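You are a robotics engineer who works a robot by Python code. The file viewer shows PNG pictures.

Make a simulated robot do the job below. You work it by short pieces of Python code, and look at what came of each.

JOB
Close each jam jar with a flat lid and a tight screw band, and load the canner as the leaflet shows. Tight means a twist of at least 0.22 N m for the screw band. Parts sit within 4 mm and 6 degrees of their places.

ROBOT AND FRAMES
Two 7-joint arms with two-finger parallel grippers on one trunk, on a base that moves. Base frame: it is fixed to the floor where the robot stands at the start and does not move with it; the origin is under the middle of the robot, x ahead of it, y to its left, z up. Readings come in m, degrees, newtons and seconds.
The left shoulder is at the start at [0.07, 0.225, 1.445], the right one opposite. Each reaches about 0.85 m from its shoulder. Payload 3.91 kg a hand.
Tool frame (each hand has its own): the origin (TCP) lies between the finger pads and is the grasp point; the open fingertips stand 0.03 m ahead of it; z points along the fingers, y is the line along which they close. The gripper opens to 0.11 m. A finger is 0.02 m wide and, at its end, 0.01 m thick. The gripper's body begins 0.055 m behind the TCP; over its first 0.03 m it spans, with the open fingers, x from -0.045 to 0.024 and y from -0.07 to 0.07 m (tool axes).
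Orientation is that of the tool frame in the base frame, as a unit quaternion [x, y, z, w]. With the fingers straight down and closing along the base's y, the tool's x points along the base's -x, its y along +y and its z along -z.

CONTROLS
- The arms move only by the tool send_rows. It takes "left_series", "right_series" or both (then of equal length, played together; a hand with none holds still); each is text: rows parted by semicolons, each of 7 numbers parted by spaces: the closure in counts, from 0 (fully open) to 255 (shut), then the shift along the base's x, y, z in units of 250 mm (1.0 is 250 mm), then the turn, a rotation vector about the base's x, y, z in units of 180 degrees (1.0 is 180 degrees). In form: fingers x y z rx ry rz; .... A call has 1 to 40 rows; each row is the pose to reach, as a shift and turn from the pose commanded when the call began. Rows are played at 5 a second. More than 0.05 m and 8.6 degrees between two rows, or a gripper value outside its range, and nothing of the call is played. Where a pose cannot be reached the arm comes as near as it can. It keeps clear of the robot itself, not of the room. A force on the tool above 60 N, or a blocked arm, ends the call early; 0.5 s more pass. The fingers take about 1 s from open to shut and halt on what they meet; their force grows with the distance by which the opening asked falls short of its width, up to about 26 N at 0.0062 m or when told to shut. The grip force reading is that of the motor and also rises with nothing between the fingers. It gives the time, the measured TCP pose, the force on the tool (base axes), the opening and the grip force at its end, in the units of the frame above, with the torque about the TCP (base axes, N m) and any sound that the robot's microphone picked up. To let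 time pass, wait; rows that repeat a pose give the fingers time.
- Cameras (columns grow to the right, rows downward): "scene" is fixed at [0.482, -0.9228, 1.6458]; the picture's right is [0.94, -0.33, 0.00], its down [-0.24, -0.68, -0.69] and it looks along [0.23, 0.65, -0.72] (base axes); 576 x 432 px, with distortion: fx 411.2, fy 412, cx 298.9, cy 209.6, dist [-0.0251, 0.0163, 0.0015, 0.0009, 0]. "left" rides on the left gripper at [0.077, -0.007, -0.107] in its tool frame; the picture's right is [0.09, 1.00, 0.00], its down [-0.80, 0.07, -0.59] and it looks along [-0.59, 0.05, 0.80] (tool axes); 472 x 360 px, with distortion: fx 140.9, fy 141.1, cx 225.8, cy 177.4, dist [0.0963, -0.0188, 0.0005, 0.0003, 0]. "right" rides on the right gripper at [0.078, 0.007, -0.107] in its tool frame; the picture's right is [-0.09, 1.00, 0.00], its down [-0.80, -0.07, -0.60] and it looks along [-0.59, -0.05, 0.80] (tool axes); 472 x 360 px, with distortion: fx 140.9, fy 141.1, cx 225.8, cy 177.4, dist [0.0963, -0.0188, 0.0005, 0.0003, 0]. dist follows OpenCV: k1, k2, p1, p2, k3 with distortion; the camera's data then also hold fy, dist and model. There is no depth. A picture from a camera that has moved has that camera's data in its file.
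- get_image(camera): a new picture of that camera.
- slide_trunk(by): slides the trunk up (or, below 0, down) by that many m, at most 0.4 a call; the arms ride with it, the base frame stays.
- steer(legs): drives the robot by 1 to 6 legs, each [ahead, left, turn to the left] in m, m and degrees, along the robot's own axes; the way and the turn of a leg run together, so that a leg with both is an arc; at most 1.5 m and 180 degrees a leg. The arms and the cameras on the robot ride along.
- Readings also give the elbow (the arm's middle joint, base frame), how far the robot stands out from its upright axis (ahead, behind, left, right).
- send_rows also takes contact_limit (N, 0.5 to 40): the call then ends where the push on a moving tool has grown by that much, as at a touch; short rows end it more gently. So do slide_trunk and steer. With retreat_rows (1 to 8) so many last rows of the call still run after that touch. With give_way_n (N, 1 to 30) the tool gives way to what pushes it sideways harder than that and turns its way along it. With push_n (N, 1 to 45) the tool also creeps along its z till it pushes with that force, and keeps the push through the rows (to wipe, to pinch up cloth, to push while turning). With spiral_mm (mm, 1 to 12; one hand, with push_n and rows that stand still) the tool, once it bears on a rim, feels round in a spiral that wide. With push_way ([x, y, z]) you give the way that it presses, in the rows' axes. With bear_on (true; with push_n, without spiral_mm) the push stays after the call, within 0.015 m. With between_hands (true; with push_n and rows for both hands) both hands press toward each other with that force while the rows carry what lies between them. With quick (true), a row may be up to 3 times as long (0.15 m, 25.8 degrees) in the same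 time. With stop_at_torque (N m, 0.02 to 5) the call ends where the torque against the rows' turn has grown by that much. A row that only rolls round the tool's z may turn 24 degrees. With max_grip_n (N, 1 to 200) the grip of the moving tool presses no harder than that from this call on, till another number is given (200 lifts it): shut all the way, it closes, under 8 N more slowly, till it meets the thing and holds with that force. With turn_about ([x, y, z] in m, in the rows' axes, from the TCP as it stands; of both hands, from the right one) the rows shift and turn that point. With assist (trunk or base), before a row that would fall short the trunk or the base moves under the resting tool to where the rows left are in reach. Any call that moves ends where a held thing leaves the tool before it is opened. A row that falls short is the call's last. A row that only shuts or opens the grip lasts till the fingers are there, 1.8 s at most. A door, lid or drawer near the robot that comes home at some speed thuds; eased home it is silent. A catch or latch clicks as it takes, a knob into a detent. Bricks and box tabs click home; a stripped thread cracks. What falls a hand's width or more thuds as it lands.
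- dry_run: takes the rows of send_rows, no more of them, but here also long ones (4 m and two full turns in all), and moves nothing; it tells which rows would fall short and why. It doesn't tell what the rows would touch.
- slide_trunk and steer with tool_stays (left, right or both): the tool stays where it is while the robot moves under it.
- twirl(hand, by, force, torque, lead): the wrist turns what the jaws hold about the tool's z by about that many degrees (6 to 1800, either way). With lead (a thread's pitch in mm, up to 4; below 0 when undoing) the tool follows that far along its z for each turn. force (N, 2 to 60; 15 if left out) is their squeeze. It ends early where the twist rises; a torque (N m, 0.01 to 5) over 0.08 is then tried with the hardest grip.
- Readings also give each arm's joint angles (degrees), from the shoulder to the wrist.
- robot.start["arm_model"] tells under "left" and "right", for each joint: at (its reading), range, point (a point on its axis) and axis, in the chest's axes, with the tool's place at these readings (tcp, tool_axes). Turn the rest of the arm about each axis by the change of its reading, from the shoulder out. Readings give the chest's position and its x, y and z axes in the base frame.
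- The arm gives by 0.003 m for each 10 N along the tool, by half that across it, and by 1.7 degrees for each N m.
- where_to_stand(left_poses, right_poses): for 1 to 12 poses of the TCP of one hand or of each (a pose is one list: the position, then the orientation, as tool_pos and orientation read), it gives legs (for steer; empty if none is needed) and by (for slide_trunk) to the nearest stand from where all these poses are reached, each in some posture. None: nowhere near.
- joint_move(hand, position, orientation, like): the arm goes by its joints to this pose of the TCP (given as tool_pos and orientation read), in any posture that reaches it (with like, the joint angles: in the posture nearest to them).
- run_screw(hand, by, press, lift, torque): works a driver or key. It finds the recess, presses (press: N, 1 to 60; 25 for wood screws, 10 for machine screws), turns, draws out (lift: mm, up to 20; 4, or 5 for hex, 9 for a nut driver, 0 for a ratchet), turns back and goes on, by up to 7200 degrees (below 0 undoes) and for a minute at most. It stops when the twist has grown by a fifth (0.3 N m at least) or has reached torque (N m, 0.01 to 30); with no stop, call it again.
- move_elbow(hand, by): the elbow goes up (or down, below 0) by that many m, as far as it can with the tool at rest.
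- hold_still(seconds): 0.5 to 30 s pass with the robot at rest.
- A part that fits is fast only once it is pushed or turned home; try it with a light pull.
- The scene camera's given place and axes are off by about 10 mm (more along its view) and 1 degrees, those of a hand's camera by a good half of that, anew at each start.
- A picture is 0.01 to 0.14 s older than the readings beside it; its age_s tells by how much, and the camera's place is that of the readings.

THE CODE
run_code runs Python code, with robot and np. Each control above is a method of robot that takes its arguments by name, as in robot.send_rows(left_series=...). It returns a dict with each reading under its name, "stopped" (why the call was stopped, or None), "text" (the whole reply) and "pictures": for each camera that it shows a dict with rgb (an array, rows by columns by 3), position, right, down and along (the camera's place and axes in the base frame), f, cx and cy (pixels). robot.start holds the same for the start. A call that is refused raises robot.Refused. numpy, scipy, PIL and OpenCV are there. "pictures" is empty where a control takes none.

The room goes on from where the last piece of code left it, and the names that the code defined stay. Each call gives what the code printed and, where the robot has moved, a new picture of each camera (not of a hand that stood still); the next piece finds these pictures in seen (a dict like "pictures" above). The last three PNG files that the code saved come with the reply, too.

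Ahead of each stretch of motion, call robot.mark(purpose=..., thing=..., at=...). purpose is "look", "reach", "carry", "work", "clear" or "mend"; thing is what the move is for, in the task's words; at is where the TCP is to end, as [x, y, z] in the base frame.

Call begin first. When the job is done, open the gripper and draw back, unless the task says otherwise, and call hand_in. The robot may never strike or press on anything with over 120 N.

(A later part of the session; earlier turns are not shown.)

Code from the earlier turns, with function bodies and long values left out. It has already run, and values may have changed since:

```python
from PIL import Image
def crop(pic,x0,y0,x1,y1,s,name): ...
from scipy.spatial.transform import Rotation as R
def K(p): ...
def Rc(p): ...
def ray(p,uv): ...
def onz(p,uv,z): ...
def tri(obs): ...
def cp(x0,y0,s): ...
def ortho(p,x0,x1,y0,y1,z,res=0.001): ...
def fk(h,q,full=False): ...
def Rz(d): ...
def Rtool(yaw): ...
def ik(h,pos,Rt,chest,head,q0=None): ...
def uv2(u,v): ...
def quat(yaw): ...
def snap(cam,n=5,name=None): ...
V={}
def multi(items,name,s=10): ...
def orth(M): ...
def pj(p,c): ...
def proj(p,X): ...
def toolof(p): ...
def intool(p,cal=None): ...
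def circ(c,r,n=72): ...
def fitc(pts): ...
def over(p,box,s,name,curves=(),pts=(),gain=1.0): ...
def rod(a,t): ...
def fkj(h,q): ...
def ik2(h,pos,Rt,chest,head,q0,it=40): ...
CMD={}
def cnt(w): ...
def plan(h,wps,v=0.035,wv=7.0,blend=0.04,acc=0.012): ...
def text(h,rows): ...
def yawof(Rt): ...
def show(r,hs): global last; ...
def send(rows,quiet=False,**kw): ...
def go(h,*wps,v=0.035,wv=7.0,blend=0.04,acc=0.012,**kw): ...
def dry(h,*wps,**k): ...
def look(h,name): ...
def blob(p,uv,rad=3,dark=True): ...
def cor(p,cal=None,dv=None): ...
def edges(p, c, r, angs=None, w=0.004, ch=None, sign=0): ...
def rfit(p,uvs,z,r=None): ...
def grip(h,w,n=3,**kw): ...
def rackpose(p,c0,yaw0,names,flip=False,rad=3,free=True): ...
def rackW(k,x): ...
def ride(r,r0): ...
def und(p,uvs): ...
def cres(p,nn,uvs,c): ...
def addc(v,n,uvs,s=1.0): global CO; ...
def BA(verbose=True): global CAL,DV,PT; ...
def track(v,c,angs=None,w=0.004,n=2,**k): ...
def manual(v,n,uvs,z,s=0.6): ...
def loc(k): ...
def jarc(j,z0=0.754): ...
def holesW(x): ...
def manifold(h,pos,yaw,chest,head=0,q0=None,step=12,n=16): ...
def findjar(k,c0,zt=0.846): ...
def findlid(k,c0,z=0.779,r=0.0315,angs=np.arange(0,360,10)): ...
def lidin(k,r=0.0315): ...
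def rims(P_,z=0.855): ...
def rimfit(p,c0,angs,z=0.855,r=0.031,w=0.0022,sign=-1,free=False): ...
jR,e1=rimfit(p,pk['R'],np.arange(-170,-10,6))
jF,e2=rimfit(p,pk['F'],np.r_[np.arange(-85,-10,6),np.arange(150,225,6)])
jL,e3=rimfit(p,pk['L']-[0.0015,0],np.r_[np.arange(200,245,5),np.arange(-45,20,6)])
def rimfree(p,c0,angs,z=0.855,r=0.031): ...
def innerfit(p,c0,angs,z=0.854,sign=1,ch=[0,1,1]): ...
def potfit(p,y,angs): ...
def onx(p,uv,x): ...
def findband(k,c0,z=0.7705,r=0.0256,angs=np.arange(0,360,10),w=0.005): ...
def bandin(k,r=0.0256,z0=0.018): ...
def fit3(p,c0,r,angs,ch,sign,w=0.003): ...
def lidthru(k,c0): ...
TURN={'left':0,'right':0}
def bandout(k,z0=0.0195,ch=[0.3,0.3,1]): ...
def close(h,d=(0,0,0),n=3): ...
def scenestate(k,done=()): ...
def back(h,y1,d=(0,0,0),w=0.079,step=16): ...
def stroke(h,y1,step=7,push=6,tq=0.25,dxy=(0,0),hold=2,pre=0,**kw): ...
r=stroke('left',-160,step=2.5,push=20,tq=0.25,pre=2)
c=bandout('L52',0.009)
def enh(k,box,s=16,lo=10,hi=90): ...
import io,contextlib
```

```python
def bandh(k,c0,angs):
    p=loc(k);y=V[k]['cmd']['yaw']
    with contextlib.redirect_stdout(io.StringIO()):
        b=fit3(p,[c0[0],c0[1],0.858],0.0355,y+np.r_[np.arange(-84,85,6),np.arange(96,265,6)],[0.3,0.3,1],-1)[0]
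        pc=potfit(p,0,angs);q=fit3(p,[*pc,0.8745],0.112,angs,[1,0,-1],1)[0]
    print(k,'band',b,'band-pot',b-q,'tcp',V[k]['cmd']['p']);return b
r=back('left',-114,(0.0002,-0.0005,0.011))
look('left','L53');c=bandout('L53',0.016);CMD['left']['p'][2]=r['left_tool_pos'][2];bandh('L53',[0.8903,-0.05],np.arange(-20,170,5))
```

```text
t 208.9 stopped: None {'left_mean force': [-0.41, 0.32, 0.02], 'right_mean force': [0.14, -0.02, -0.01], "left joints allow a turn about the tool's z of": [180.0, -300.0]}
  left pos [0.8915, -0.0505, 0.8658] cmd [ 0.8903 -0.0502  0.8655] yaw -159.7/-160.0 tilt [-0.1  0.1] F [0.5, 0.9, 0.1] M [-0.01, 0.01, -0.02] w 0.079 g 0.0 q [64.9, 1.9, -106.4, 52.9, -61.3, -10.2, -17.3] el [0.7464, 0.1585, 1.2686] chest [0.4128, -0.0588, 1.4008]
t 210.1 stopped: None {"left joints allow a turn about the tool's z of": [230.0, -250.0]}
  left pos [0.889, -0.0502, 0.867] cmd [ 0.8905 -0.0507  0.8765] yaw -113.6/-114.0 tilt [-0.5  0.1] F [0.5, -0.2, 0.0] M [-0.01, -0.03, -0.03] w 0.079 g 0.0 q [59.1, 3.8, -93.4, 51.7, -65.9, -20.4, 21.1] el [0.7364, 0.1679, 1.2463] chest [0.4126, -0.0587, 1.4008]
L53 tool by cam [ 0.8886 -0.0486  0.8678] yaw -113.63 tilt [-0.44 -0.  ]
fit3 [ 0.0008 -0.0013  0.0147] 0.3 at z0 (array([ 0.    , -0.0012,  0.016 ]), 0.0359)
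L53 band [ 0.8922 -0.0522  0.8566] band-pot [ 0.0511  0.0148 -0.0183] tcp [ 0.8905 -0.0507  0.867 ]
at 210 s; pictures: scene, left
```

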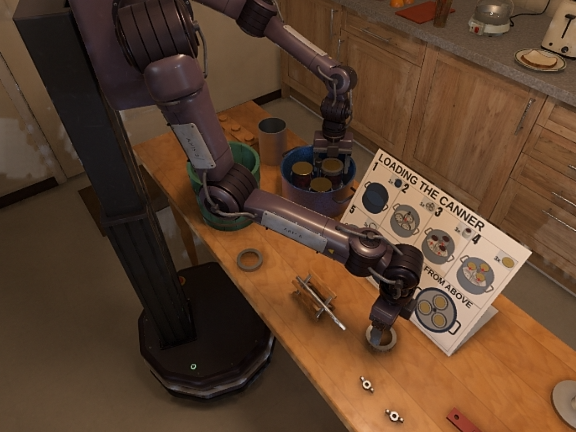

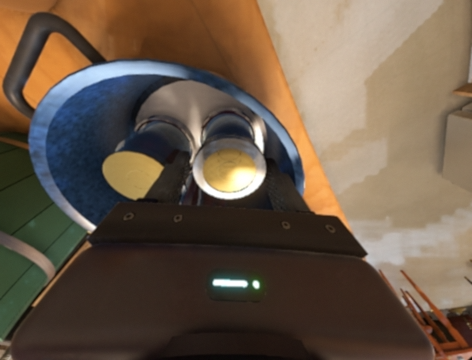

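```python
c0=CMD['left'];P0=c0['p']+[0.0006,-0.0006,0.0055]
r=send({'left':np.array([np.r_[P0,c0['yaw'],w] for w in (0.079,0.079,0,0,0,0)])})
r=stroke('left',-210,step=3,push=9,tq=0.25,dxy=(-0.0008,0.0010))
look('left','L54');y=CMD['left']['yaw'];bandh('L54',[0.8903,-0.05],np.arange(-20,170,5) if y>-140 else np.arange(-140,50,5) if y<-180 else np.arange(-80,116,5))
```

```text
t 211.9 stopped: None {'left_mean force': [0.11, 0.22, -0.15], 'right_mean force': [0.08, -0.05, 0.01], "left joints allow a turn about the tool's z of": [230.0, -250.0]}
  left pos [0.8886, -0.0515, 0.8734] cmd [ 0.8911 -0.0513  0.8725] yaw -113.8/-114.0 tilt [-0.4  0.3] F [-0.1, 0.4, -1.3] M [0.01, 0.08, 0.0] w 0.069 g 25.9 q [59.6, 3.8, -93.0, 52.4, -66.8, -20.6, 21.6] el [0.7372, 0.1674, 1.2489] chest [0.4128, -0.0586, 1.4008]
t 219.7 stopped: None {'left_mean force': [0.16, 0.81, 8.77], 'right_mean force': [-0.21, -0.1, 0.01], "left joints allow a turn about the tool's z of": [130.0, -350.0]}
  left pos [0.8891, -0.0504, 0.8739] cmd [ 0.8903 -0.0503  0.8725] yaw 150.7/-210.0 tilt [0.3 0.2] F [0.1, 0.2, 8.5] M [0.02, 0.02, 0.06] w 0.069 g 26.2 q [70.8, 0.8, -117.0, 57.2, -57.0, -2.8, -58.8] el [0.7579, 0.1566, 1.2946] chest [0.4109, -0.0586, 1.402]
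turned in all 517.0
L54 tool by cam [ 0.8905 -0.0492  0.8726] yaw 150.68 tilt [0.28 0.13]
L54 band [ 0.8898 -0.0501  0.8566] band-pot [ 0.0506  0.0144 -0.0189] tcp [ 0.8903 -0.0503  0.8739]
at 220 s; pictures: scene, left
```

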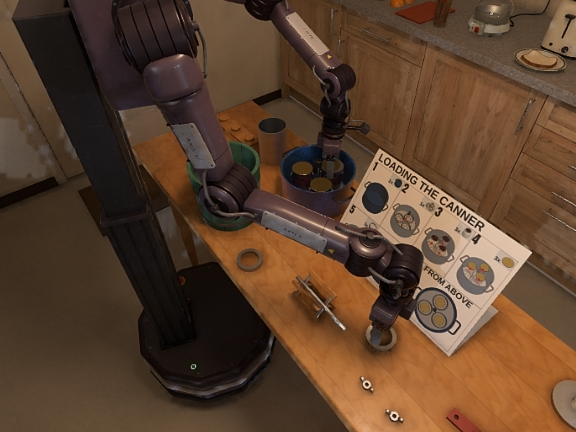

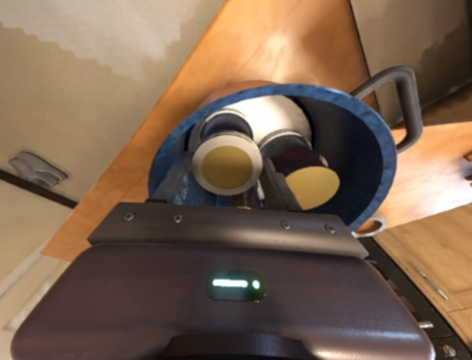

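```python
snap('scene',n=20,name='S18');scenestate('S18',('F',))
Image.fromarray(np.hstack([enh(k,(317,155,347,195),13,5,60) for k in ('S15','S16','S17','S18')])).save('a.png')
Image.fromarray(np.vstack([np.hstack([enh(k,(195,105,260,150),10,0,110) for k in ks]) for ks in (('L44','L46'),('L48','L50'),('L54','L54'))])).save('b.png')
```

```text
S18 {'pot': array([ 0.8405, -0.0663]), 'L': array([ 0.8032, -0.0321]), 'R': array([ 0.8294, -0.1194])}
at 220 s; pictures: a.png, b.png
```

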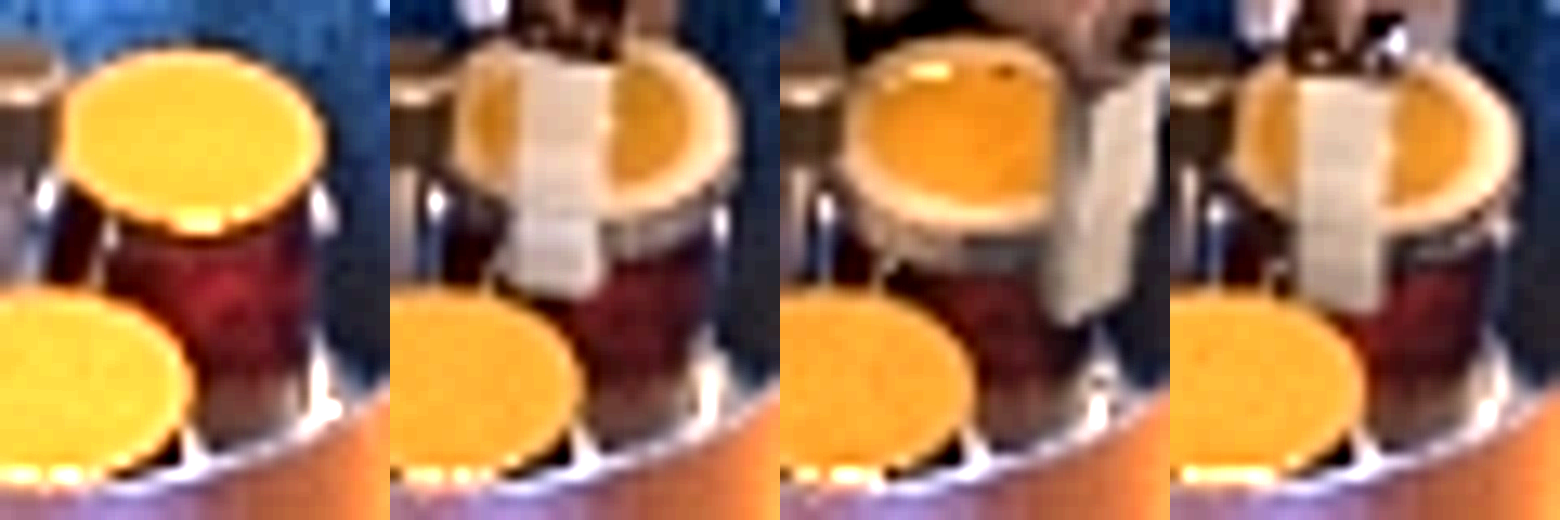

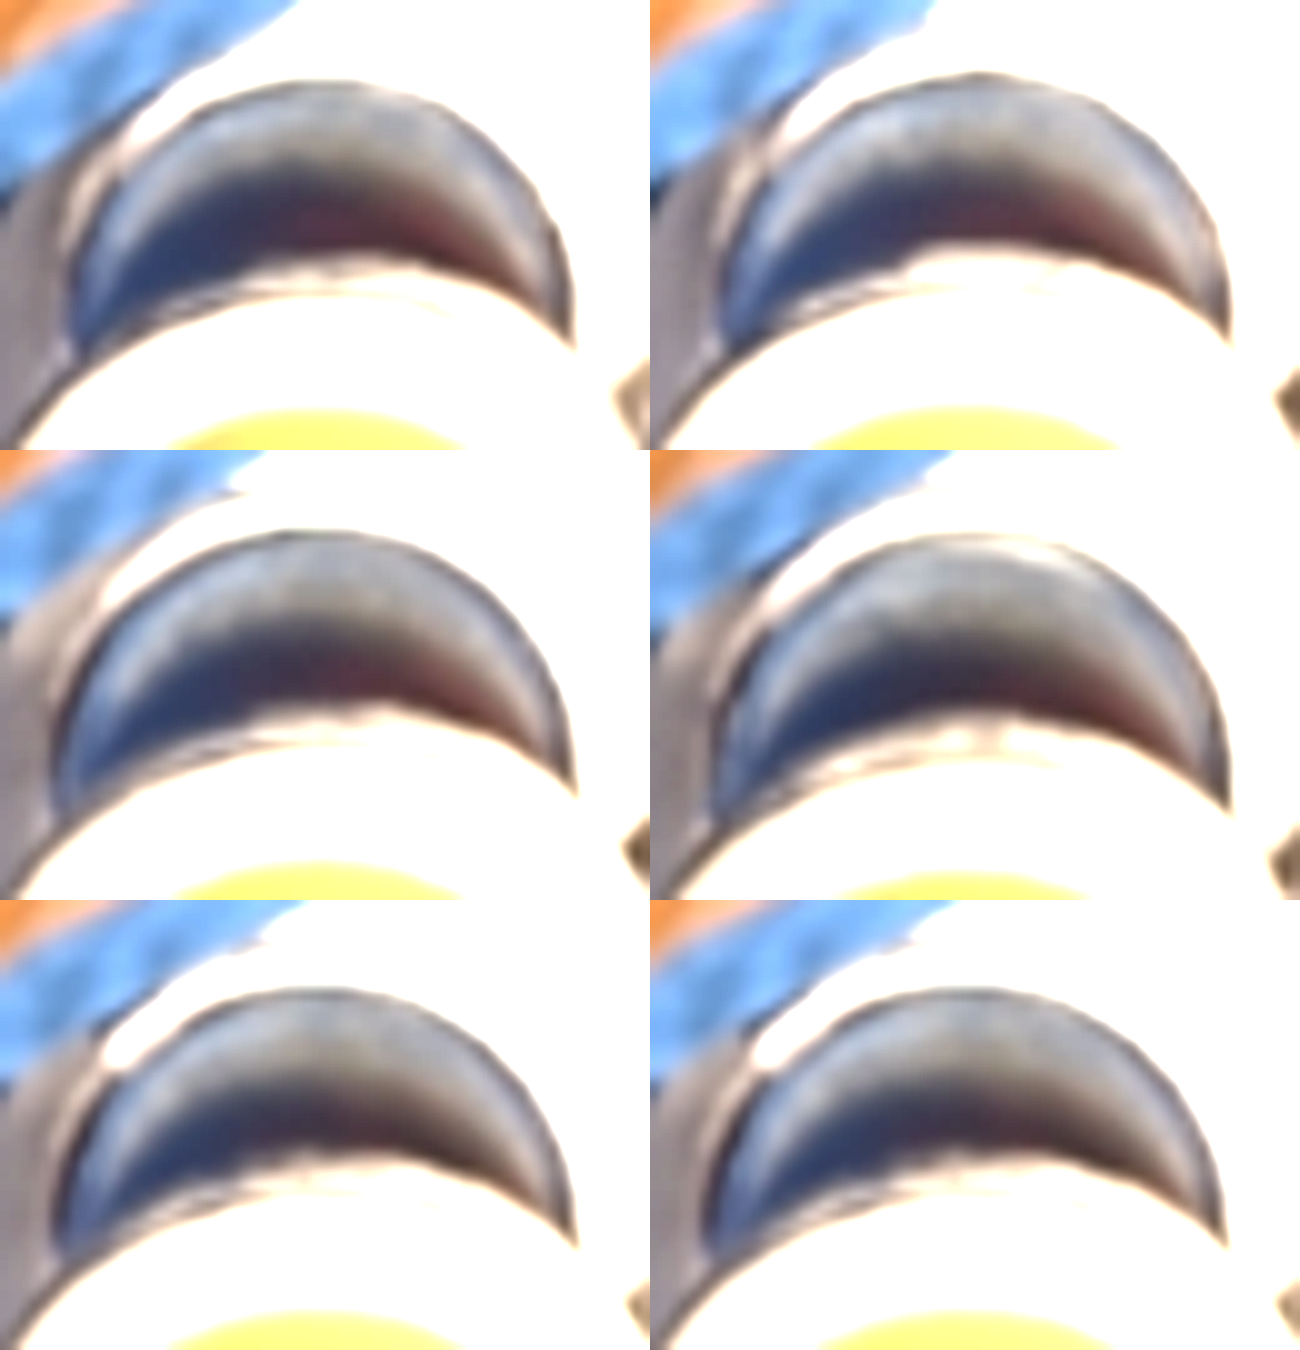

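```python
def totop(h,y1,dz,w=0.055):
    grip(h,0.079,1);c=CMD[h];P0=c['p'].copy();y0=c['yaw'];n=max(7,int(np.ceil(abs(y1-y0)/8.4)))
    rows=[np.r_[P0+[0,0,dz*min(1,(i+1)/3)],y0+(y1-y0)*(i+1)/n,0.079 if i<4 else w] for i in range(n)]
    r=send({h:np.array(rows)});CMD[h]['p'][2]=r[h+'_tool_pos'][2];return r
r=totop('left',-135,0.023)
look('left','L55');b=bandh('L55',[0.8903,-0.05],np.arange(-20,170,5))
over(loc('L55'),(150,90,300,215),8,'a.png',curves=[circ(b,0.0355)],gain=1.2)
```

```text
t 221.1 stopped: None {'left_mean force': [-0.52, 0.41, -0.57], 'right_mean force': [-0.12, -0.03, 0.25], "left joints allow a turn about the tool's z of": [130.0, -350.0]}
  left pos [0.8896, -0.0507, 0.8737] cmd [ 0.8903 -0.0503  0.8739] yaw 150.6/-210.0 tilt [0.  0.1] F [1.2, -0.4, -0.2] M [-0.01, 0.0, 0.03] w 0.079 g 0.1 q [70.8, 0.6, -117.0, 57.0, -57.1, -2.7, -58.9] el [0.7579, 0.1566, 1.2946] chest [0.412, -0.0572, 1.4019]
t 223.3 stopped: None {"left joints allow a turn about the tool's z of": [210.0, -280.0]}
  left pos [0.8879, -0.0501, 0.8912] cmd [ 0.8903 -0.0503  0.8969] yaw -134.4/-135.0 tilt [-0.1  0.3] F [0.8, 0.1, 0.2] M [0.02, -0.02, 0.02] w 0.055 g 0.0 q [63.0, 5.6, -96.1, 57.6, -68.0, -18.1, 5.9] el [0.7453, 0.1797, 1.2637] chest [0.412, -0.0571, 1.4019]
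L55 tool by cam [ 0.8897 -0.0496  0.8918] yaw -134.46 tilt [-0.21  0.29]
L55 band [ 0.8916 -0.0531  0.8556] band-pot [ 0.0512  0.0139 -0.0188] tcp [ 0.8903 -0.0503  0.8912]
at 223 s; pictures: scene, left, a.png
```

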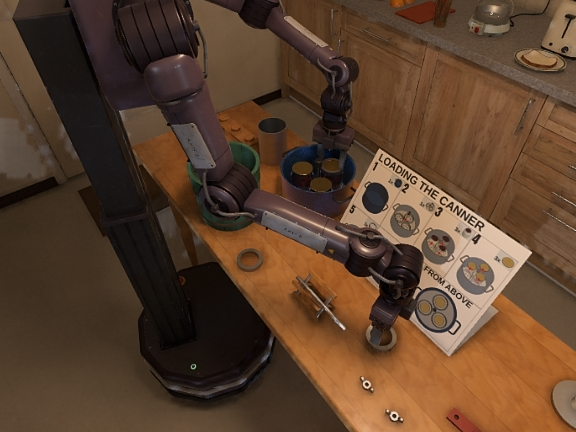

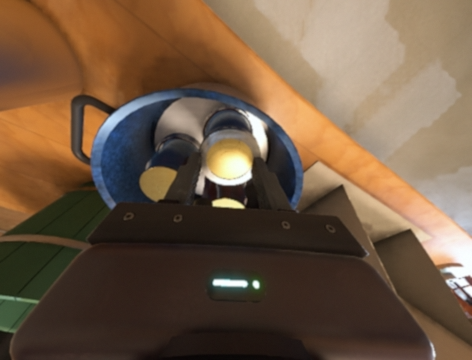

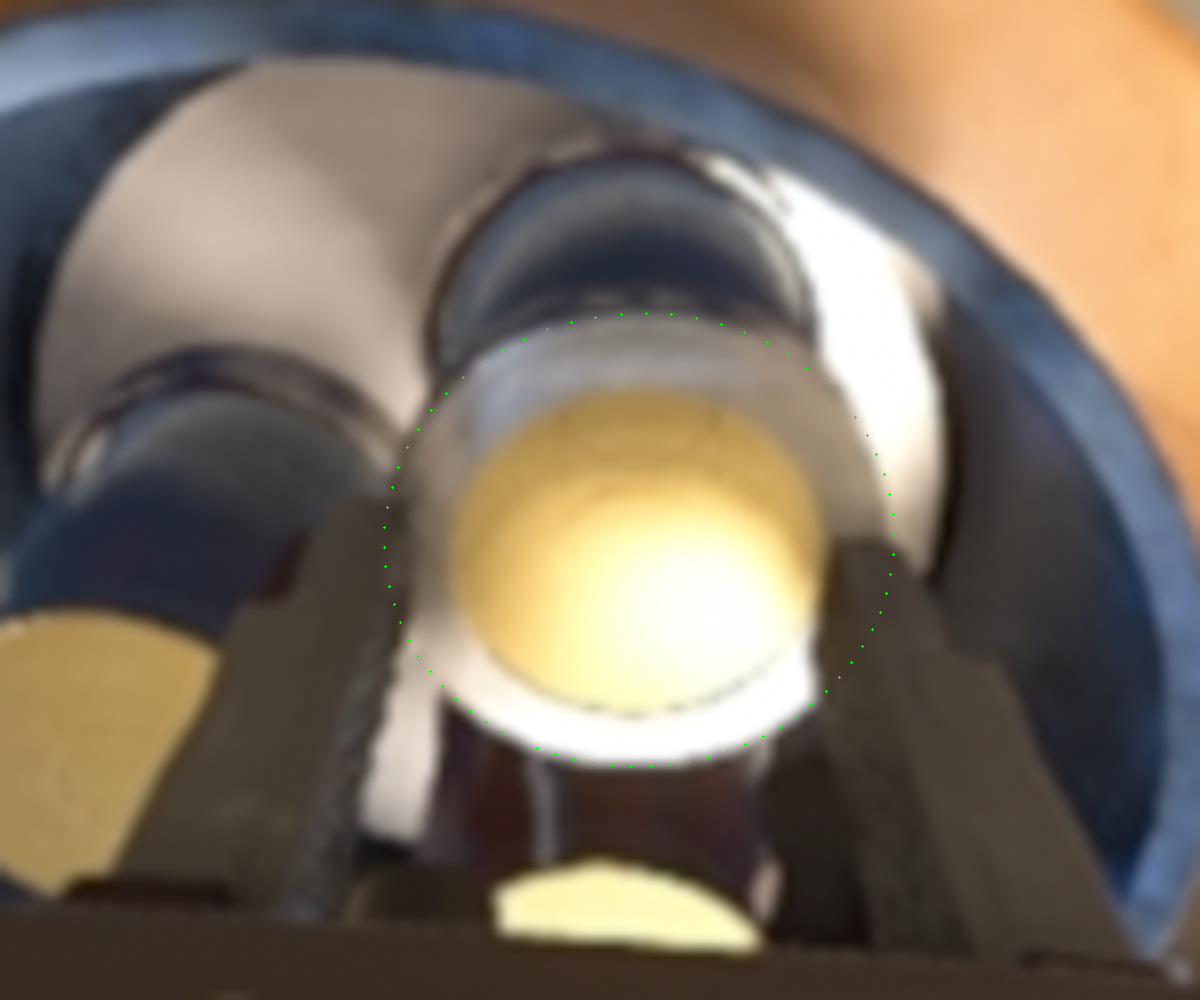

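```python
r=go('left',[0.8916,-0.0526,0.8905],v=0.003,acc=0.003)
r=go('left',[None,None,0.882],v=0.0015,acc=0.0015,contact_limit=4)
def presstwist(h,deg,step=2,push=40,tq=0.3,dxy=(0,0),pre=5):
    c=CMD[h];y0=c['yaw'];n=int(np.ceil(deg/step));P0=c['p'].copy()
    ks=[0]*pre+list(np.linspace(0,1,n+1)[1:])
    r=send({h:np.array([np.r_[P0+k*np.r_[dxy,0],y0-k*deg,c['w']] for k in ks])},push_n=push,stop_at_torque=tq)
    y=CMD[h]['yaw'];CMD[h]['p']=P0+(y0-y)/deg*np.r_[dxy,0];CMD[h]['p'][2]=r[h+'_tool_pos'][2];print('twisted',y0-y);print(r['text'].split('chest axes')[1]);return r
if r['stopped'] and r['left_tool_pos'][2]>0.884:
    r=presstwist('left',44,dxy=(-0.0006,0.001))
    look('left','L56');bandh('L56',[0.891,-0.052],np.arange(-80,116,5));snap('scene',name='S19');scenestate('S19',('F',))
```

```text
t 224.0 stopped: None {"left joints allow a turn about the tool's z of": [210.0, -270.0]}
  left pos [0.8895, -0.0543, 0.8909] cmd [ 0.8916 -0.0526  0.8905] yaw -134.6/-135.0 tilt [-0.2  0.2] F [-0.7, 0.5, 0.6] M [0.0, -0.03, 0.0] w 0.055 g 0.1 q [63.0, 4.8, -96.2, 56.6, -67.9, -17.8, 5.5] el [0.7451, 0.1718, 1.2651] chest [0.412, -0.0571, 1.4019]
t 225.4 stopped: stopped in row 4 (left hand): the force on the tool changed by as much as was asked; the commanded pose now lies on the row's line, as far along as the tool got {"left joints allow a turn about the tool's z of": [210.0, -270.0], 'stopped in row 4 (left hand)': "the force on the tool changed by as much as was asked; the commanded pose now lies on the row's line, as far along as the tool got"}
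  left pos [0.8907, -0.0524, 0.891] cmd [ 0.8916 -0.0526  0.891 ] yaw -134.6/-135.0 tilt [-0.2  0.2] F [0.1, 0.2, 0.0] M [0.02, 0.03, -0.03] w 0.055 g 0.0 q [62.9, 4.8, -96.2, 56.5, -67.7, -17.9, 5.3] el [0.7446, 0.1743, 1.2611] chest [0.4122, -0.0571, 1.4019]
t 227.4 stopped: stopped in row 8 (left hand): the torque grew by the amount asked; the commanded pose is now the measured one {"left joints allow a turn about the tool's z of": [210.0, -270.0], 'stopped in row 8 (left hand)': 'the torque grew by the amount asked; the commanded pose is now the measured one'}
  left pos [0.8935, -0.0527, 0.8896] cmd [ 0.8935 -0.0527  0.891 ] yaw -136.8/-136.8 tilt [-0.3  0.5] F [-1.4, 1.9, 5.3] M [0.01, -0.02, 0.08] w 0.055 g 0.0 q [63.3, 4.2, -96.5, 55.2, -67.8, -17.0, 2.7] el [0.7464, 0.1703, 1.2649] chest [0.4138, -0.058, 1.4023]
twisted 1.823218360659098
: [[1.0, -0.0046, -0.0049], [0.0046, 1.0, 0.0017], [0.0049, -0.0018, 1.0]]
stopped in row 8 (left hand): the torque grew by the amount asked; the commanded pose is now the measured one
L56 tool by cam [ 0.8944 -0.0517  0.8903] yaw -136.83 tilt [-0.42  0.38]
L56 band [ 0.8874 -0.0525  0.8562] band-pot [ 0.052   0.0134 -0.0185] tcp [ 0.8916 -0.0526  0.8896]
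S19 {'pot': array([ 0.8403, -0.0666]), 'L': array([ 0.8032, -0.0323]), 'R': array([ 0.8295, -0.1195])}
at 227 s; pictures: scene, left
```

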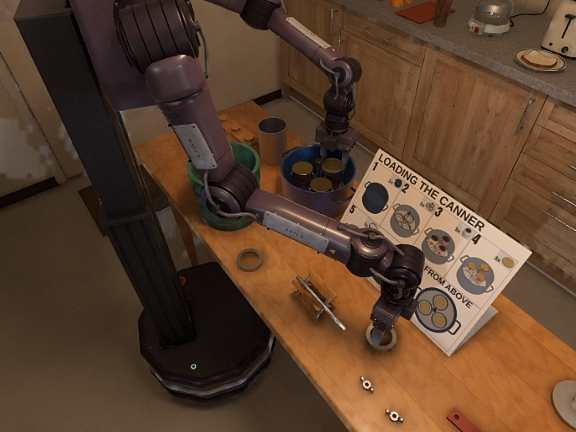

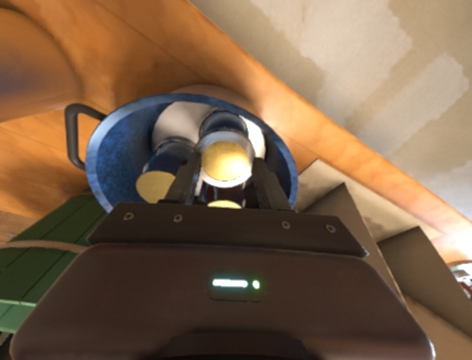

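```python
CMD['left']['p']=np.array([0.894,-0.0522,0.890])
robot.mark(purpose='clear',thing='screw band (far jar)',at=[0.80,0.24,0.98])
r=go('left',[None,None,0.965],[0.80,0.24,0.98],blend=0.03)
look('right','R13');c=findband('R13',[0.81,-0.564]);dz=np.mean([toolof('R13')[0][2],r['right_tool_pos'][2]])-CMD['right']['p'][2];print(dz)
snap('scene',n=10,name='S20');scenestate('S20',('F',));over(cor('S20'),(275,135,365,215),13,'c.png',curves=[circ([*j,0.855],0.031) for j in (jR,jF,jL)],gain=1.5)
robot.mark(purpose='reach',thing='screw band (far right)',at=[c[0],c[1],0.791])
r=go('right',[c[0],c[1],0.825],[None,None,0.791-dz],v=0.016,acc=0.005,blend=0.008)
r=grip('right',0.0,1)
look('right','R14');c=bandin('R14',z0=0.02);bt=bandout('R14',0.02,[0,0,1]);over(intool('R14'),(150,90,300,215),8,'a.png',curves=[circ(c[:3],c[3]),circ(c[:3],0.0355)])
WR=[[None,None,0.84],[0.765,-0.30,0.935,-62],[0.8295,-0.117,0.935,-56],[None,None,0.915]]
dry('right',*WR,v=0.03,acc=0.005,blend=0.02);
```

```text
t 231.1 stopped: None {"left joints allow a turn about the tool's z of": [170.0, -180.0]}
  left pos [0.7987, 0.2404, 0.9789] cmd [0.8  0.24 0.98] yaw -136.9/-136.8 tilt [-0.2  0.2] F [-0.1, 0.2, 0.4] M [0.0, 0.02, 0.0] w 0.0551 g 0.0 q [73.7, 64.7, -101.7, 107.9, -66.8, -14.7, -5.8] el [0.6172, 0.4322, 1.3551] chest [0.4103, -0.0555, 1.401]
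R13 tool by cam [ 0.8089 -0.5659  0.8542] yaw -54.67 tilt [-0.12  0.16]
track  [ 0.8099 -0.5638  0.7705  0.0257] 0.00011 36
-0.0005337480385512183
S20 {'pot': array([ 0.8405, -0.066 ]), 'L': array([ 0.8032, -0.0324]), 'R': array([ 0.8295, -0.1193])}
t 233.0 stopped: None {"right joints allow a turn about the tool's z of": [290.0, -340.0]}
  right pos [0.8088, -0.5653, 0.7917] cmd [ 0.8099 -0.5638  0.7915] yaw -54.8/-55.0 tilt [-0.3  0.3] F [0.3, 0.4, -0.2] M [-0.01, 0.03, -0.05] w 0.0849 g 0.1 q [12.4, 10.9, 39.2, 54.3, -1.7, -70.9, 15.7] el [0.5555, -0.3498, 1.1226] chest [0.4104, -0.0555, 1.401]
t 234.3 stopped: None {'left_mean force': [-0.12, 0.01, -0.12], 'right_mean force': [-0.13, 0.13, -0.03], "right joints allow a turn about the tool's z of": [290.0, -340.0]}
  right pos [0.8098, -0.5646, 0.7914] cmd [ 0.8099 -0.5638  0.7915] yaw -54.8/-55.0 tilt [-0.4  0.2] F [0.1, 0.4, -0.4] M [-0.03, 0.02, 0.03] w 0.0692 g 25.9 q [12.4, 10.9, 38.9, 54.4, -1.5, -71.2, 15.8] el [0.5555, -0.3498, 1.1226] chest [0.4105, -0.0556, 1.4009]
R14 tool by cam [ 0.8107 -0.5648  0.791 ] yaw -54.72 tilt [-0.38  0.2 ]
band in tool [0.0003 0.     0.0196 0.0256] 0.02542308273160717 at z0: (array([0.  , 0.  , 0.02]), 0.0257, 3e-05, 45)
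fit3 [-0.0008 -0.0001  0.0212] 0.11 at z0 (array([-0.0001, -0.    ,  0.02  ]), 0.0352)
24 every row is in reach
at 234 s; pictures: scene, right, left, c.png, a.png
```

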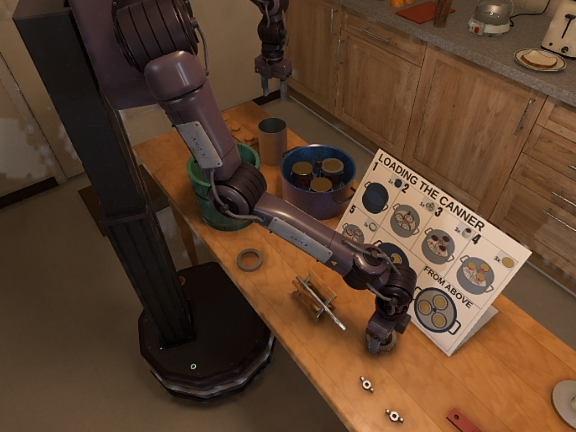

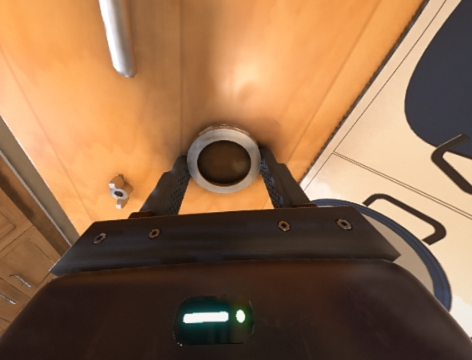

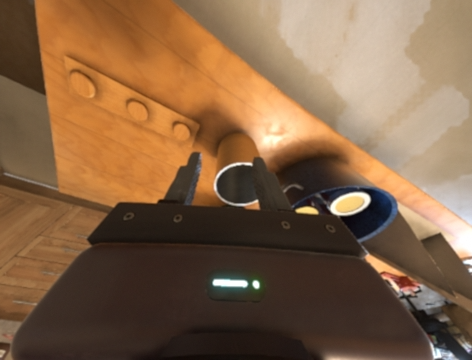

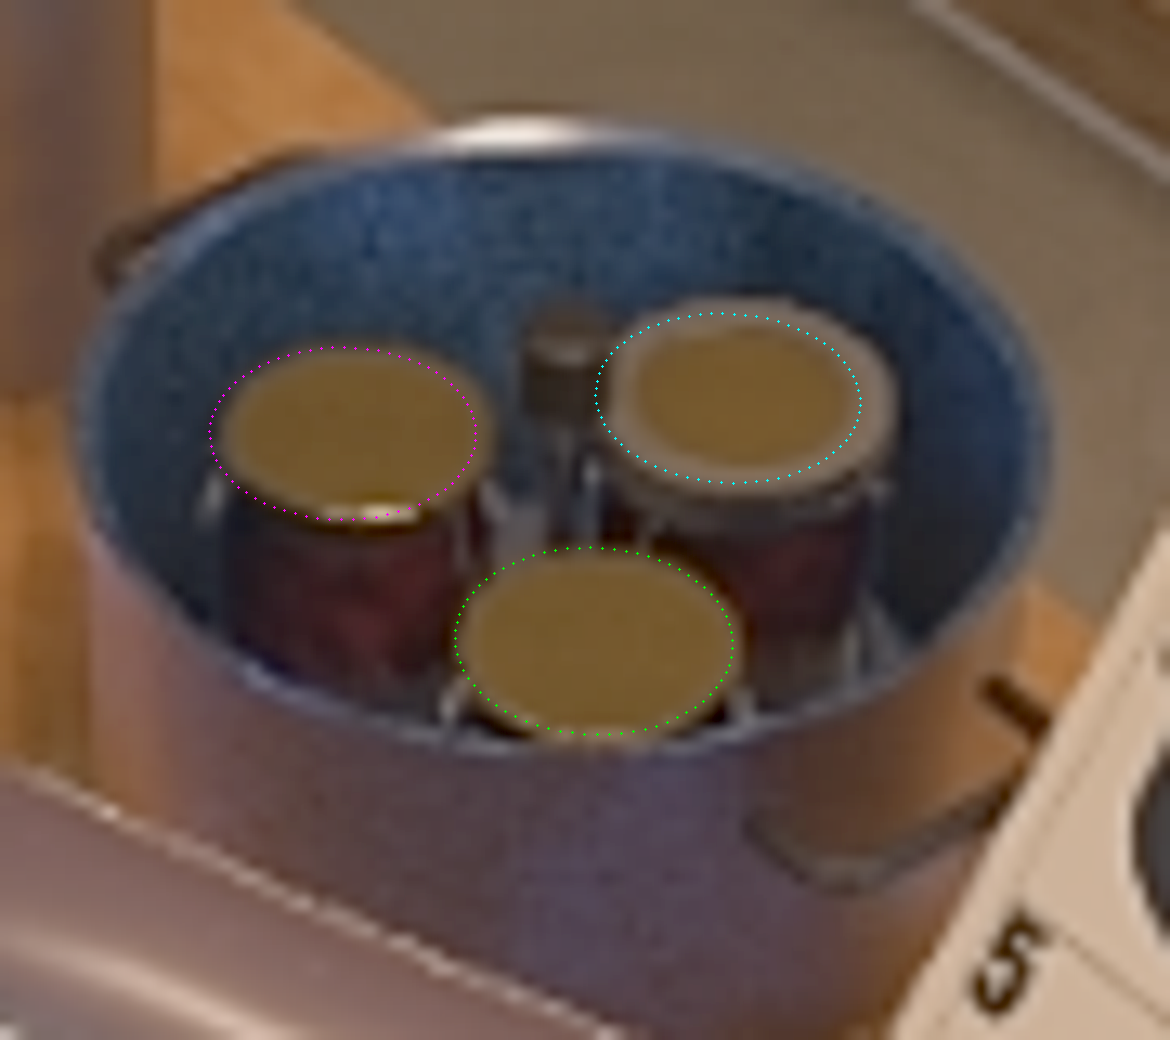

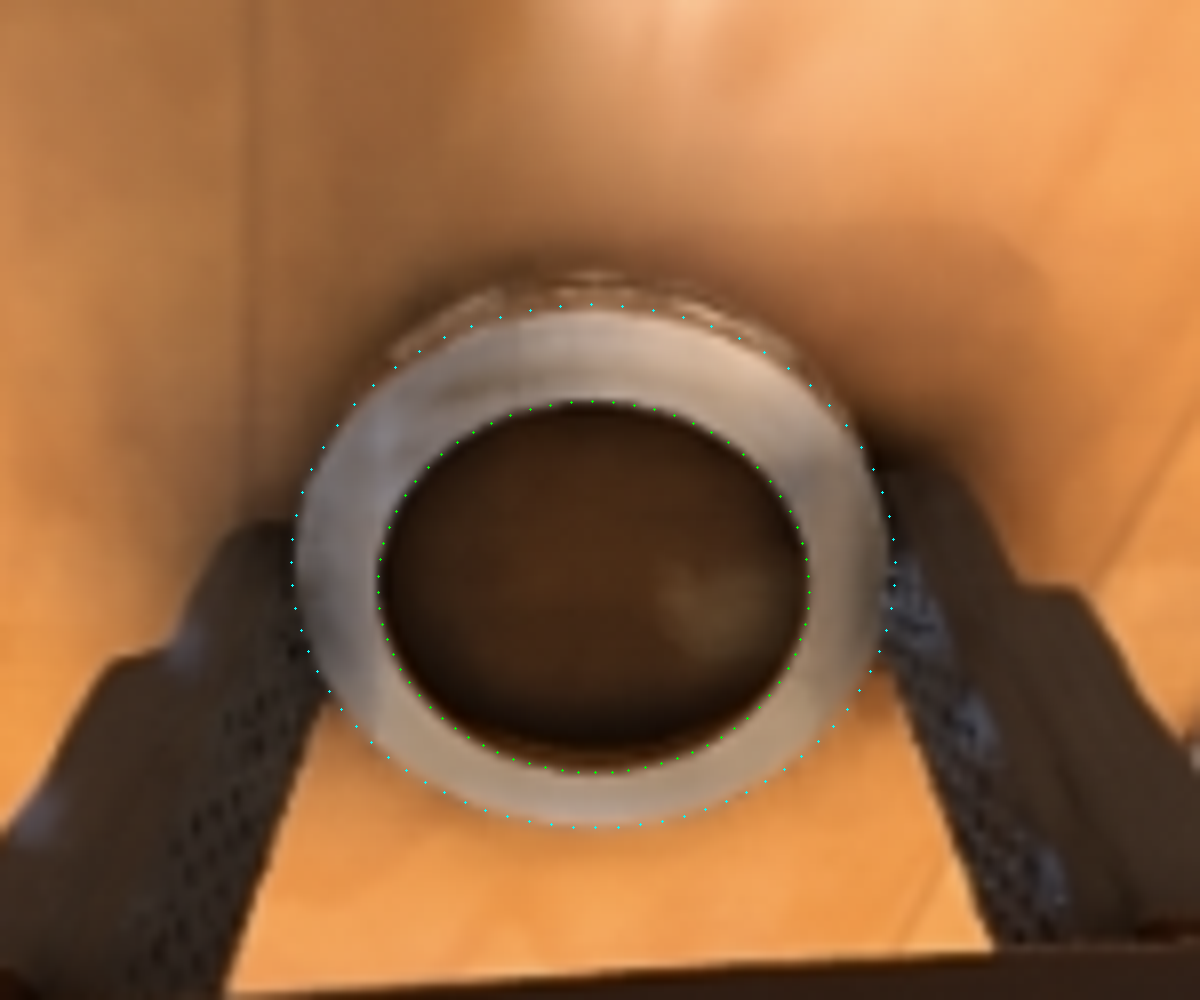

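```python
import inspect
robot.mark(purpose='carry',thing='screw band for the right jam jar',at=[0.8295,-0.118,0.881])
r=go('right',*WR,v=0.03,acc=0.005,blend=0.02)
p=look('right','R15')
print(bandin('R15'))
print(lidthru('R15',(0.8295,-0.118)))
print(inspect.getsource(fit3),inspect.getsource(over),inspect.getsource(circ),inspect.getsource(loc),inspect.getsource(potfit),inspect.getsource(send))
```

```text
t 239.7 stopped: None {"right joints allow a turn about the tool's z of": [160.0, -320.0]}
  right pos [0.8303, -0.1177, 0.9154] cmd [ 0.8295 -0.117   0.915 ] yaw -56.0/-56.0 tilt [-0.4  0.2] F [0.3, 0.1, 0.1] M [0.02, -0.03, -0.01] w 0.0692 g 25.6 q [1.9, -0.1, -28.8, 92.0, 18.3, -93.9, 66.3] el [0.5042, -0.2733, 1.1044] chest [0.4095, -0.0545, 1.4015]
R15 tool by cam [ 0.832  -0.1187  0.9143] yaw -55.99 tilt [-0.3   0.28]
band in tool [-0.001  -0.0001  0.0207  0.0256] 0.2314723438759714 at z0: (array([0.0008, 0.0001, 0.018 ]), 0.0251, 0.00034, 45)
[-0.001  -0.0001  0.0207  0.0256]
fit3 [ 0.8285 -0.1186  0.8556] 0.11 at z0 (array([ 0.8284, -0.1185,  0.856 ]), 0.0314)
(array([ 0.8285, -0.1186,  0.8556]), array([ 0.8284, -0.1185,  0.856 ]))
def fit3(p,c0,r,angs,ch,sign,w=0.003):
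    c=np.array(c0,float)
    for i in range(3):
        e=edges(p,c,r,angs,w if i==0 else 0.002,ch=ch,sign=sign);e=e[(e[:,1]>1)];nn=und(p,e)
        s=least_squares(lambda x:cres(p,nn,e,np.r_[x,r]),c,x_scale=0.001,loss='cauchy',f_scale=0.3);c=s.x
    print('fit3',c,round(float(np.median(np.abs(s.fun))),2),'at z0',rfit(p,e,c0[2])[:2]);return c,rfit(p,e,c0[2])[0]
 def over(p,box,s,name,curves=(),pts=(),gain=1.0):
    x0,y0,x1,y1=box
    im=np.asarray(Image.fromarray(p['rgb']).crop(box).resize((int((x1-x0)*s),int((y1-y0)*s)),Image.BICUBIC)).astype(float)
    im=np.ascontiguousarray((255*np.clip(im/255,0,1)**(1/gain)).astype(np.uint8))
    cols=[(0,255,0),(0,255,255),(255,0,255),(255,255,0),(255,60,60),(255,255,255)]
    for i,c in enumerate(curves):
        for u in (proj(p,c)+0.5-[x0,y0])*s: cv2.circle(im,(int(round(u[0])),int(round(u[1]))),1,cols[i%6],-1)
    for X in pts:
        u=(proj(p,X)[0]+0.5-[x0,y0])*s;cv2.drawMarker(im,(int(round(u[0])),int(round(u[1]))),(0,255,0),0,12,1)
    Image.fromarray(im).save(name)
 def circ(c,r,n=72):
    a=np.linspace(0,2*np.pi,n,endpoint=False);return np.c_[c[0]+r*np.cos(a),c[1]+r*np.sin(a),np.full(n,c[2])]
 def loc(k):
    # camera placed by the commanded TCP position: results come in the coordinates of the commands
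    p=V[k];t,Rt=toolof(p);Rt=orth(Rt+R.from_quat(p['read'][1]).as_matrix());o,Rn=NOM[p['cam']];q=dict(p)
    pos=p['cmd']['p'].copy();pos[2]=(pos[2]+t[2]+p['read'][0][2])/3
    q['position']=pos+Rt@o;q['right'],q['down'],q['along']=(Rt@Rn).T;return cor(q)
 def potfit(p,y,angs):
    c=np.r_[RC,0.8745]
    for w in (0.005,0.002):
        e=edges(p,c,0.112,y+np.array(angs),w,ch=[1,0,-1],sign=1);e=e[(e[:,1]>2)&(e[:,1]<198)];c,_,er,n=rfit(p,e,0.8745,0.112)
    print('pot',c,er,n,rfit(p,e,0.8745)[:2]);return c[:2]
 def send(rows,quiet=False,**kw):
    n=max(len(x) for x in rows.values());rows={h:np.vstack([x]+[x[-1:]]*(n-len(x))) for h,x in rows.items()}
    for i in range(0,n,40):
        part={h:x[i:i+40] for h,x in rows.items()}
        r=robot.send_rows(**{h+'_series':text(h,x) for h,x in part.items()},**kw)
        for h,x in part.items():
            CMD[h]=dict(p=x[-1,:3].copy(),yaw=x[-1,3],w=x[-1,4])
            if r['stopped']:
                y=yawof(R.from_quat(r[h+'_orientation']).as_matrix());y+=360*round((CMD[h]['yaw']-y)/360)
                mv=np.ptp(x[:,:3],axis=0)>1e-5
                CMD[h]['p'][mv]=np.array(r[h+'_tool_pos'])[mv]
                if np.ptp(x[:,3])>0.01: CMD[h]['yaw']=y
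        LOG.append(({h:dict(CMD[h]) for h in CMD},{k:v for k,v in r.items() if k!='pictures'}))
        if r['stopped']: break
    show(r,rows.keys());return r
at 240 s; pictures: scene, right
```

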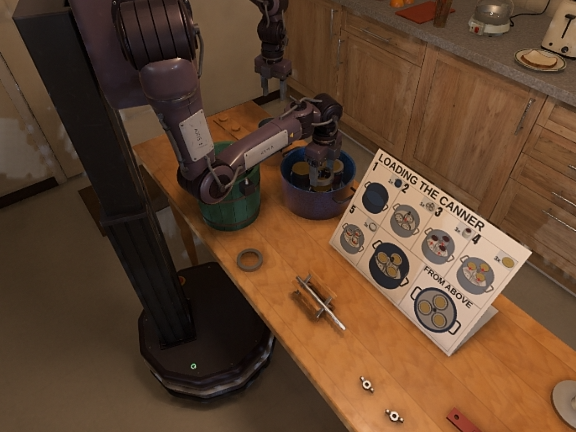

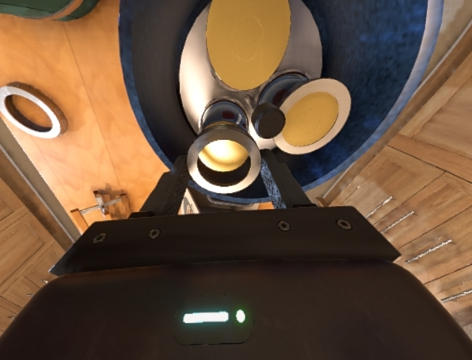

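```python
p=loc('R15');b=bandout('R15')
Rt=R.from_quat(V['R15']['read'][1]).as_matrix()
bw=CMD['right']['p']+Rt@b[0];print(bw, CMD['right']['p']+Rt@b[1])
over(p,(160,60,300,210),6,'a.png',[circ([0.8285,-0.1186,0.8556],0.0315),circ(bw,0.0355),circ([0.8404,-0.0655,0.902],0.011)],gain=1.3)
```

```text
fit3 [-0.0008 -0.0002  0.0208] 0.13 at z0 (array([-0.    , -0.0001,  0.0195]), 0.0351)
[ 0.8297 -0.1177  0.8942] [ 0.8293 -0.117   0.8955]
at 240 s; pictures: a.png
```

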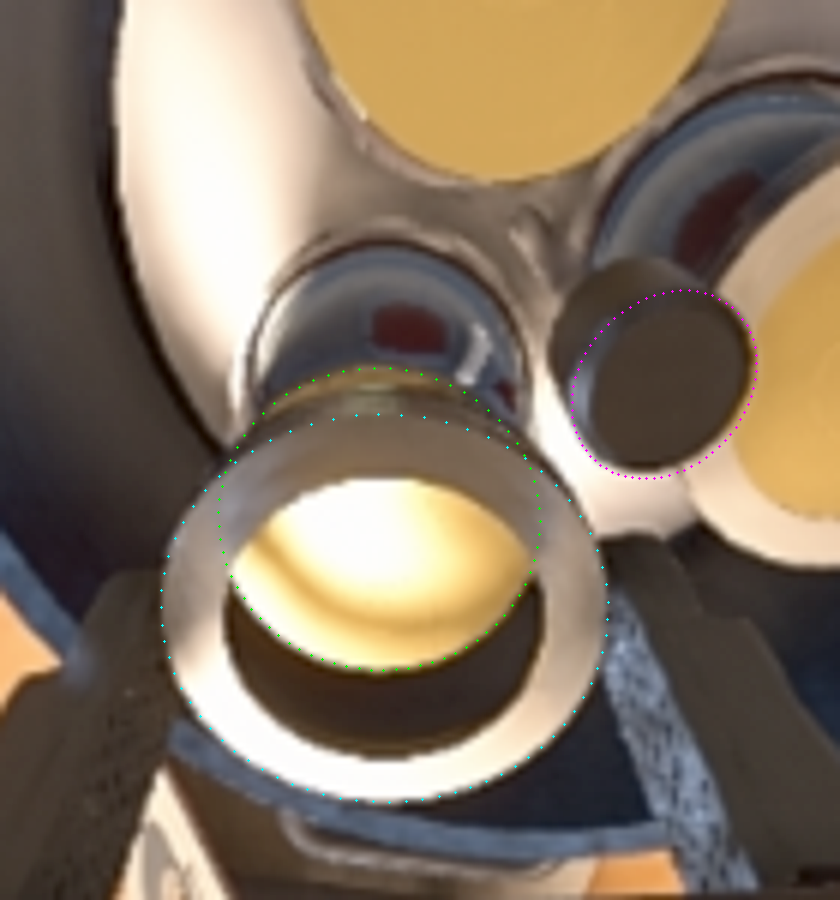

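```python
r=go('right',[0.8285,-0.1182,0.893,-55],v=0.012,acc=0.004)
p=look('right','R16')
b=bandout('R16');Rt=R.from_quat(V['R16']['read'][1]).as_matrix();bw=CMD['right']['p']+Rt@b[0];print(bw)
y=CMD['right']['yaw']
l=fit3(loc('R16'),[0.8285,-0.1186,0.856],0.0315,y+np.r_[np.arange(-45,46,5)],[1,1,-0.7],-1)
over(loc('R16'),(160,60,300,210),6,'a.png',[circ([0.8285,-0.1186,0.8556],0.0315),circ(bw,0.0355)],gain=1.3)
```

```text
t 241.7 stopped: None {"right joints allow a turn about the tool's z of": [120.0, -330.0]}
  right pos [0.8292, -0.1197, 0.892] cmd [ 0.8285 -0.1182  0.893 ] yaw -55.0/-55.0 tilt [-0.2 -0.2] F [0.2, 0.5, 0.5] M [-0.03, 0.02, 0.01] w 0.0692 g 25.8 q [1.2, -0.6, -28.1, 88.8, 17.7, -90.1, 65.2] el [0.4979, -0.2702, 1.1023] chest [0.4096, -0.0545, 1.4014]
R16 tool by cam [ 0.8291 -0.1204  0.8916] yaw -55.06 tilt [-0.09 -0.03]
fit3 [-0.0008 -0.0002  0.0208] 0.14 at z0 (array([-0.    , -0.0001,  0.0195]), 0.0351)
[ 0.8288 -0.119   0.8722]
fit3 [ 0.8288 -0.1181  0.8554] 0.08 at z0 (array([ 0.8286, -0.1178,  0.856 ]), 0.0314)
at 242 s; pictures: scene, right, a.png
```

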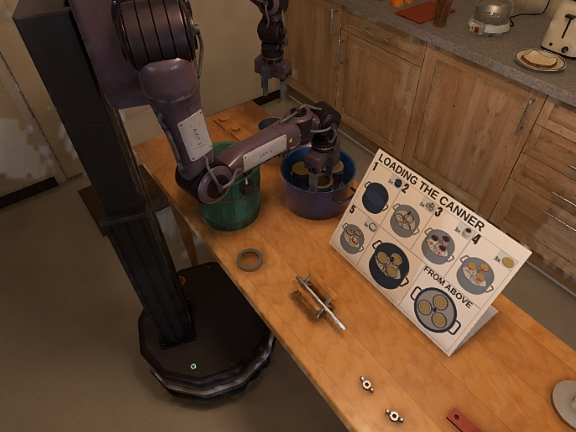

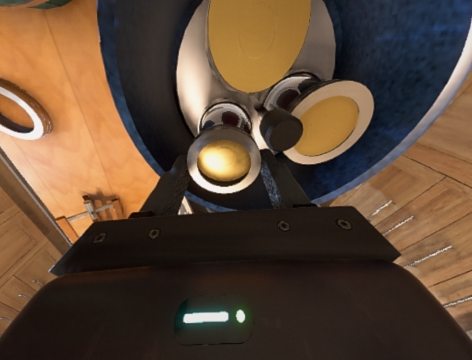

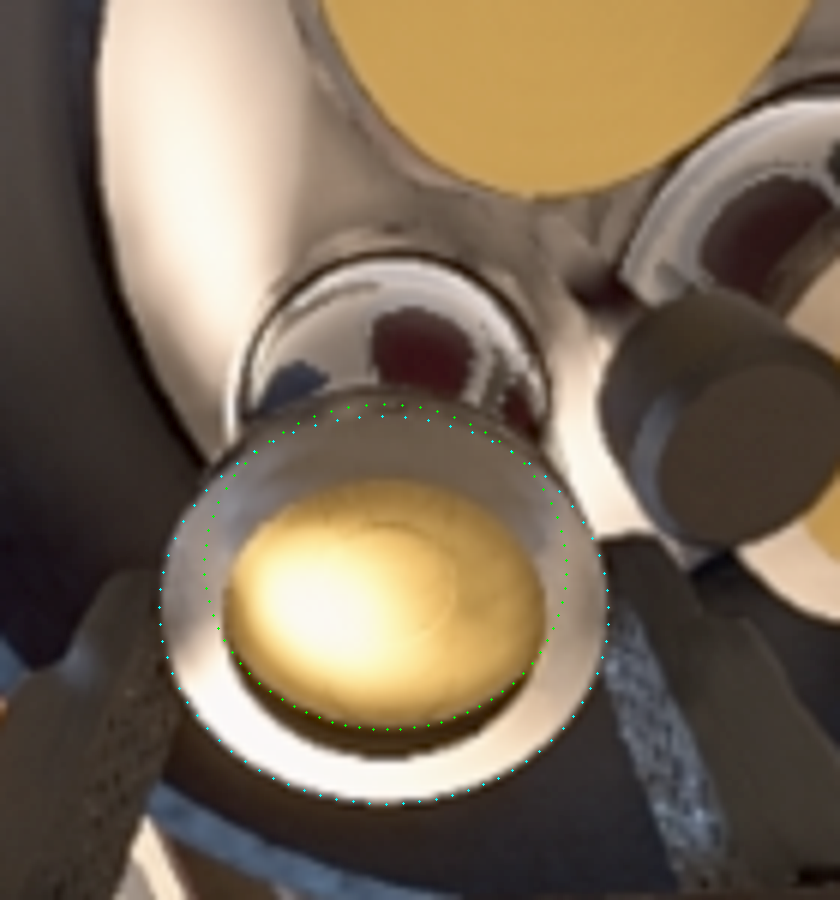

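```python
r=go('right',[0.8286,-0.1177,0.889],[None,None,0.874],v=0.0015,acc=0.0015,blend=0.001,contact_limit=3)
print(r['text'])
p=look('right','R17');b=bandout('R17')
```

```text
t 244.0 stopped: stopped in row 9 (right hand): the force on the tool changed by as much as was asked; the commanded pose now lies on the row's line, as far along as the tool got {"right joints allow a turn about the tool's z of": [90.0, -360.0], 'stopped in row 9 (right hand)': "the force on the tool changed by as much as was asked; the commanded pose now lies on the row's line, as far along as the tool got"}
  right pos [0.8268, -0.1192, 0.8824] cmd [ 0.8268 -0.1192  0.8824] yaw -55.0/-55.0 tilt [-0.2 -0.2] F [0.8, -0.7, -1.0] M [-0.01, 0.01, 0.0] w 0.0692 g 25.9 q [1.2, -1.1, -27.8, 87.1, 17.6, -88.4, 65.1] el [0.4987, -0.2658, 1.1013] chest [0.4097, -0.0545, 1.4014]
time: 244.0
left_tool_pos: [0.7989, 0.2397, 0.9785]
left_orientation: [0.93, 0.367, -0.001, -0.002]
left_wrist_force: [-0.4, 0.1, -0.1]
left_ft_torque: [0.01, 0.0, -0.02]
left_width: 0.0551
left_gripper_force: 0.1
left_joint angles: [73.7, 64.7, -101.7, 108.0, -66.8, -14.7, -5.6]
left_elbow: [0.6173, 0.4307, 1.3582]
right_tool_pos: [0.8268, -0.1192, 0.8824]
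right_orientation: [0.462, 0.887, -0.002, -0.001]
right_wrist_force: [0.8, -0.7, -1.0]
right_ft_torque: [-0.01, 0.01, 0.0]
right_width: 0.0692
right_gripper_force: 25.9
right_joint angles: [1.2, -1.1, -27.8, 87.1, 17.6, -88.4, 65.1]
right_elbow: [0.4987, -0.2658, 1.1013]
right joints allow a turn about the tool's z of: [90.0, -360.0]
trunk travel left (down, up): [-0.897, 0.043]
robot x, y, heading: [0.407, -0.0565, -0.2]
stands out: [0.482, 0.265, 0.561, 0.285]
chest position: [0.4097, -0.0545, 1.4014]
chest axes: [[1.0, -0.0042, -0.0033], [0.0042, 1.0, -0.0014], [0.0033, 0.0014, 1.0]]
stopped in row 9 (right hand): the force on the tool changed by as much as was asked; the commanded pose now lies on the row's line, as far along as the tool got
R17 tool by cam [ 0.8282 -0.1192  0.8828] yaw -54.97 tilt [-0.01  0.04]
fit3 [-0.0009 -0.0002  0.0209] 0.12 at z0 (array([ 0.    , -0.0001,  0.0195]), 0.0351)
at 244 s; pictures: scene, right
```

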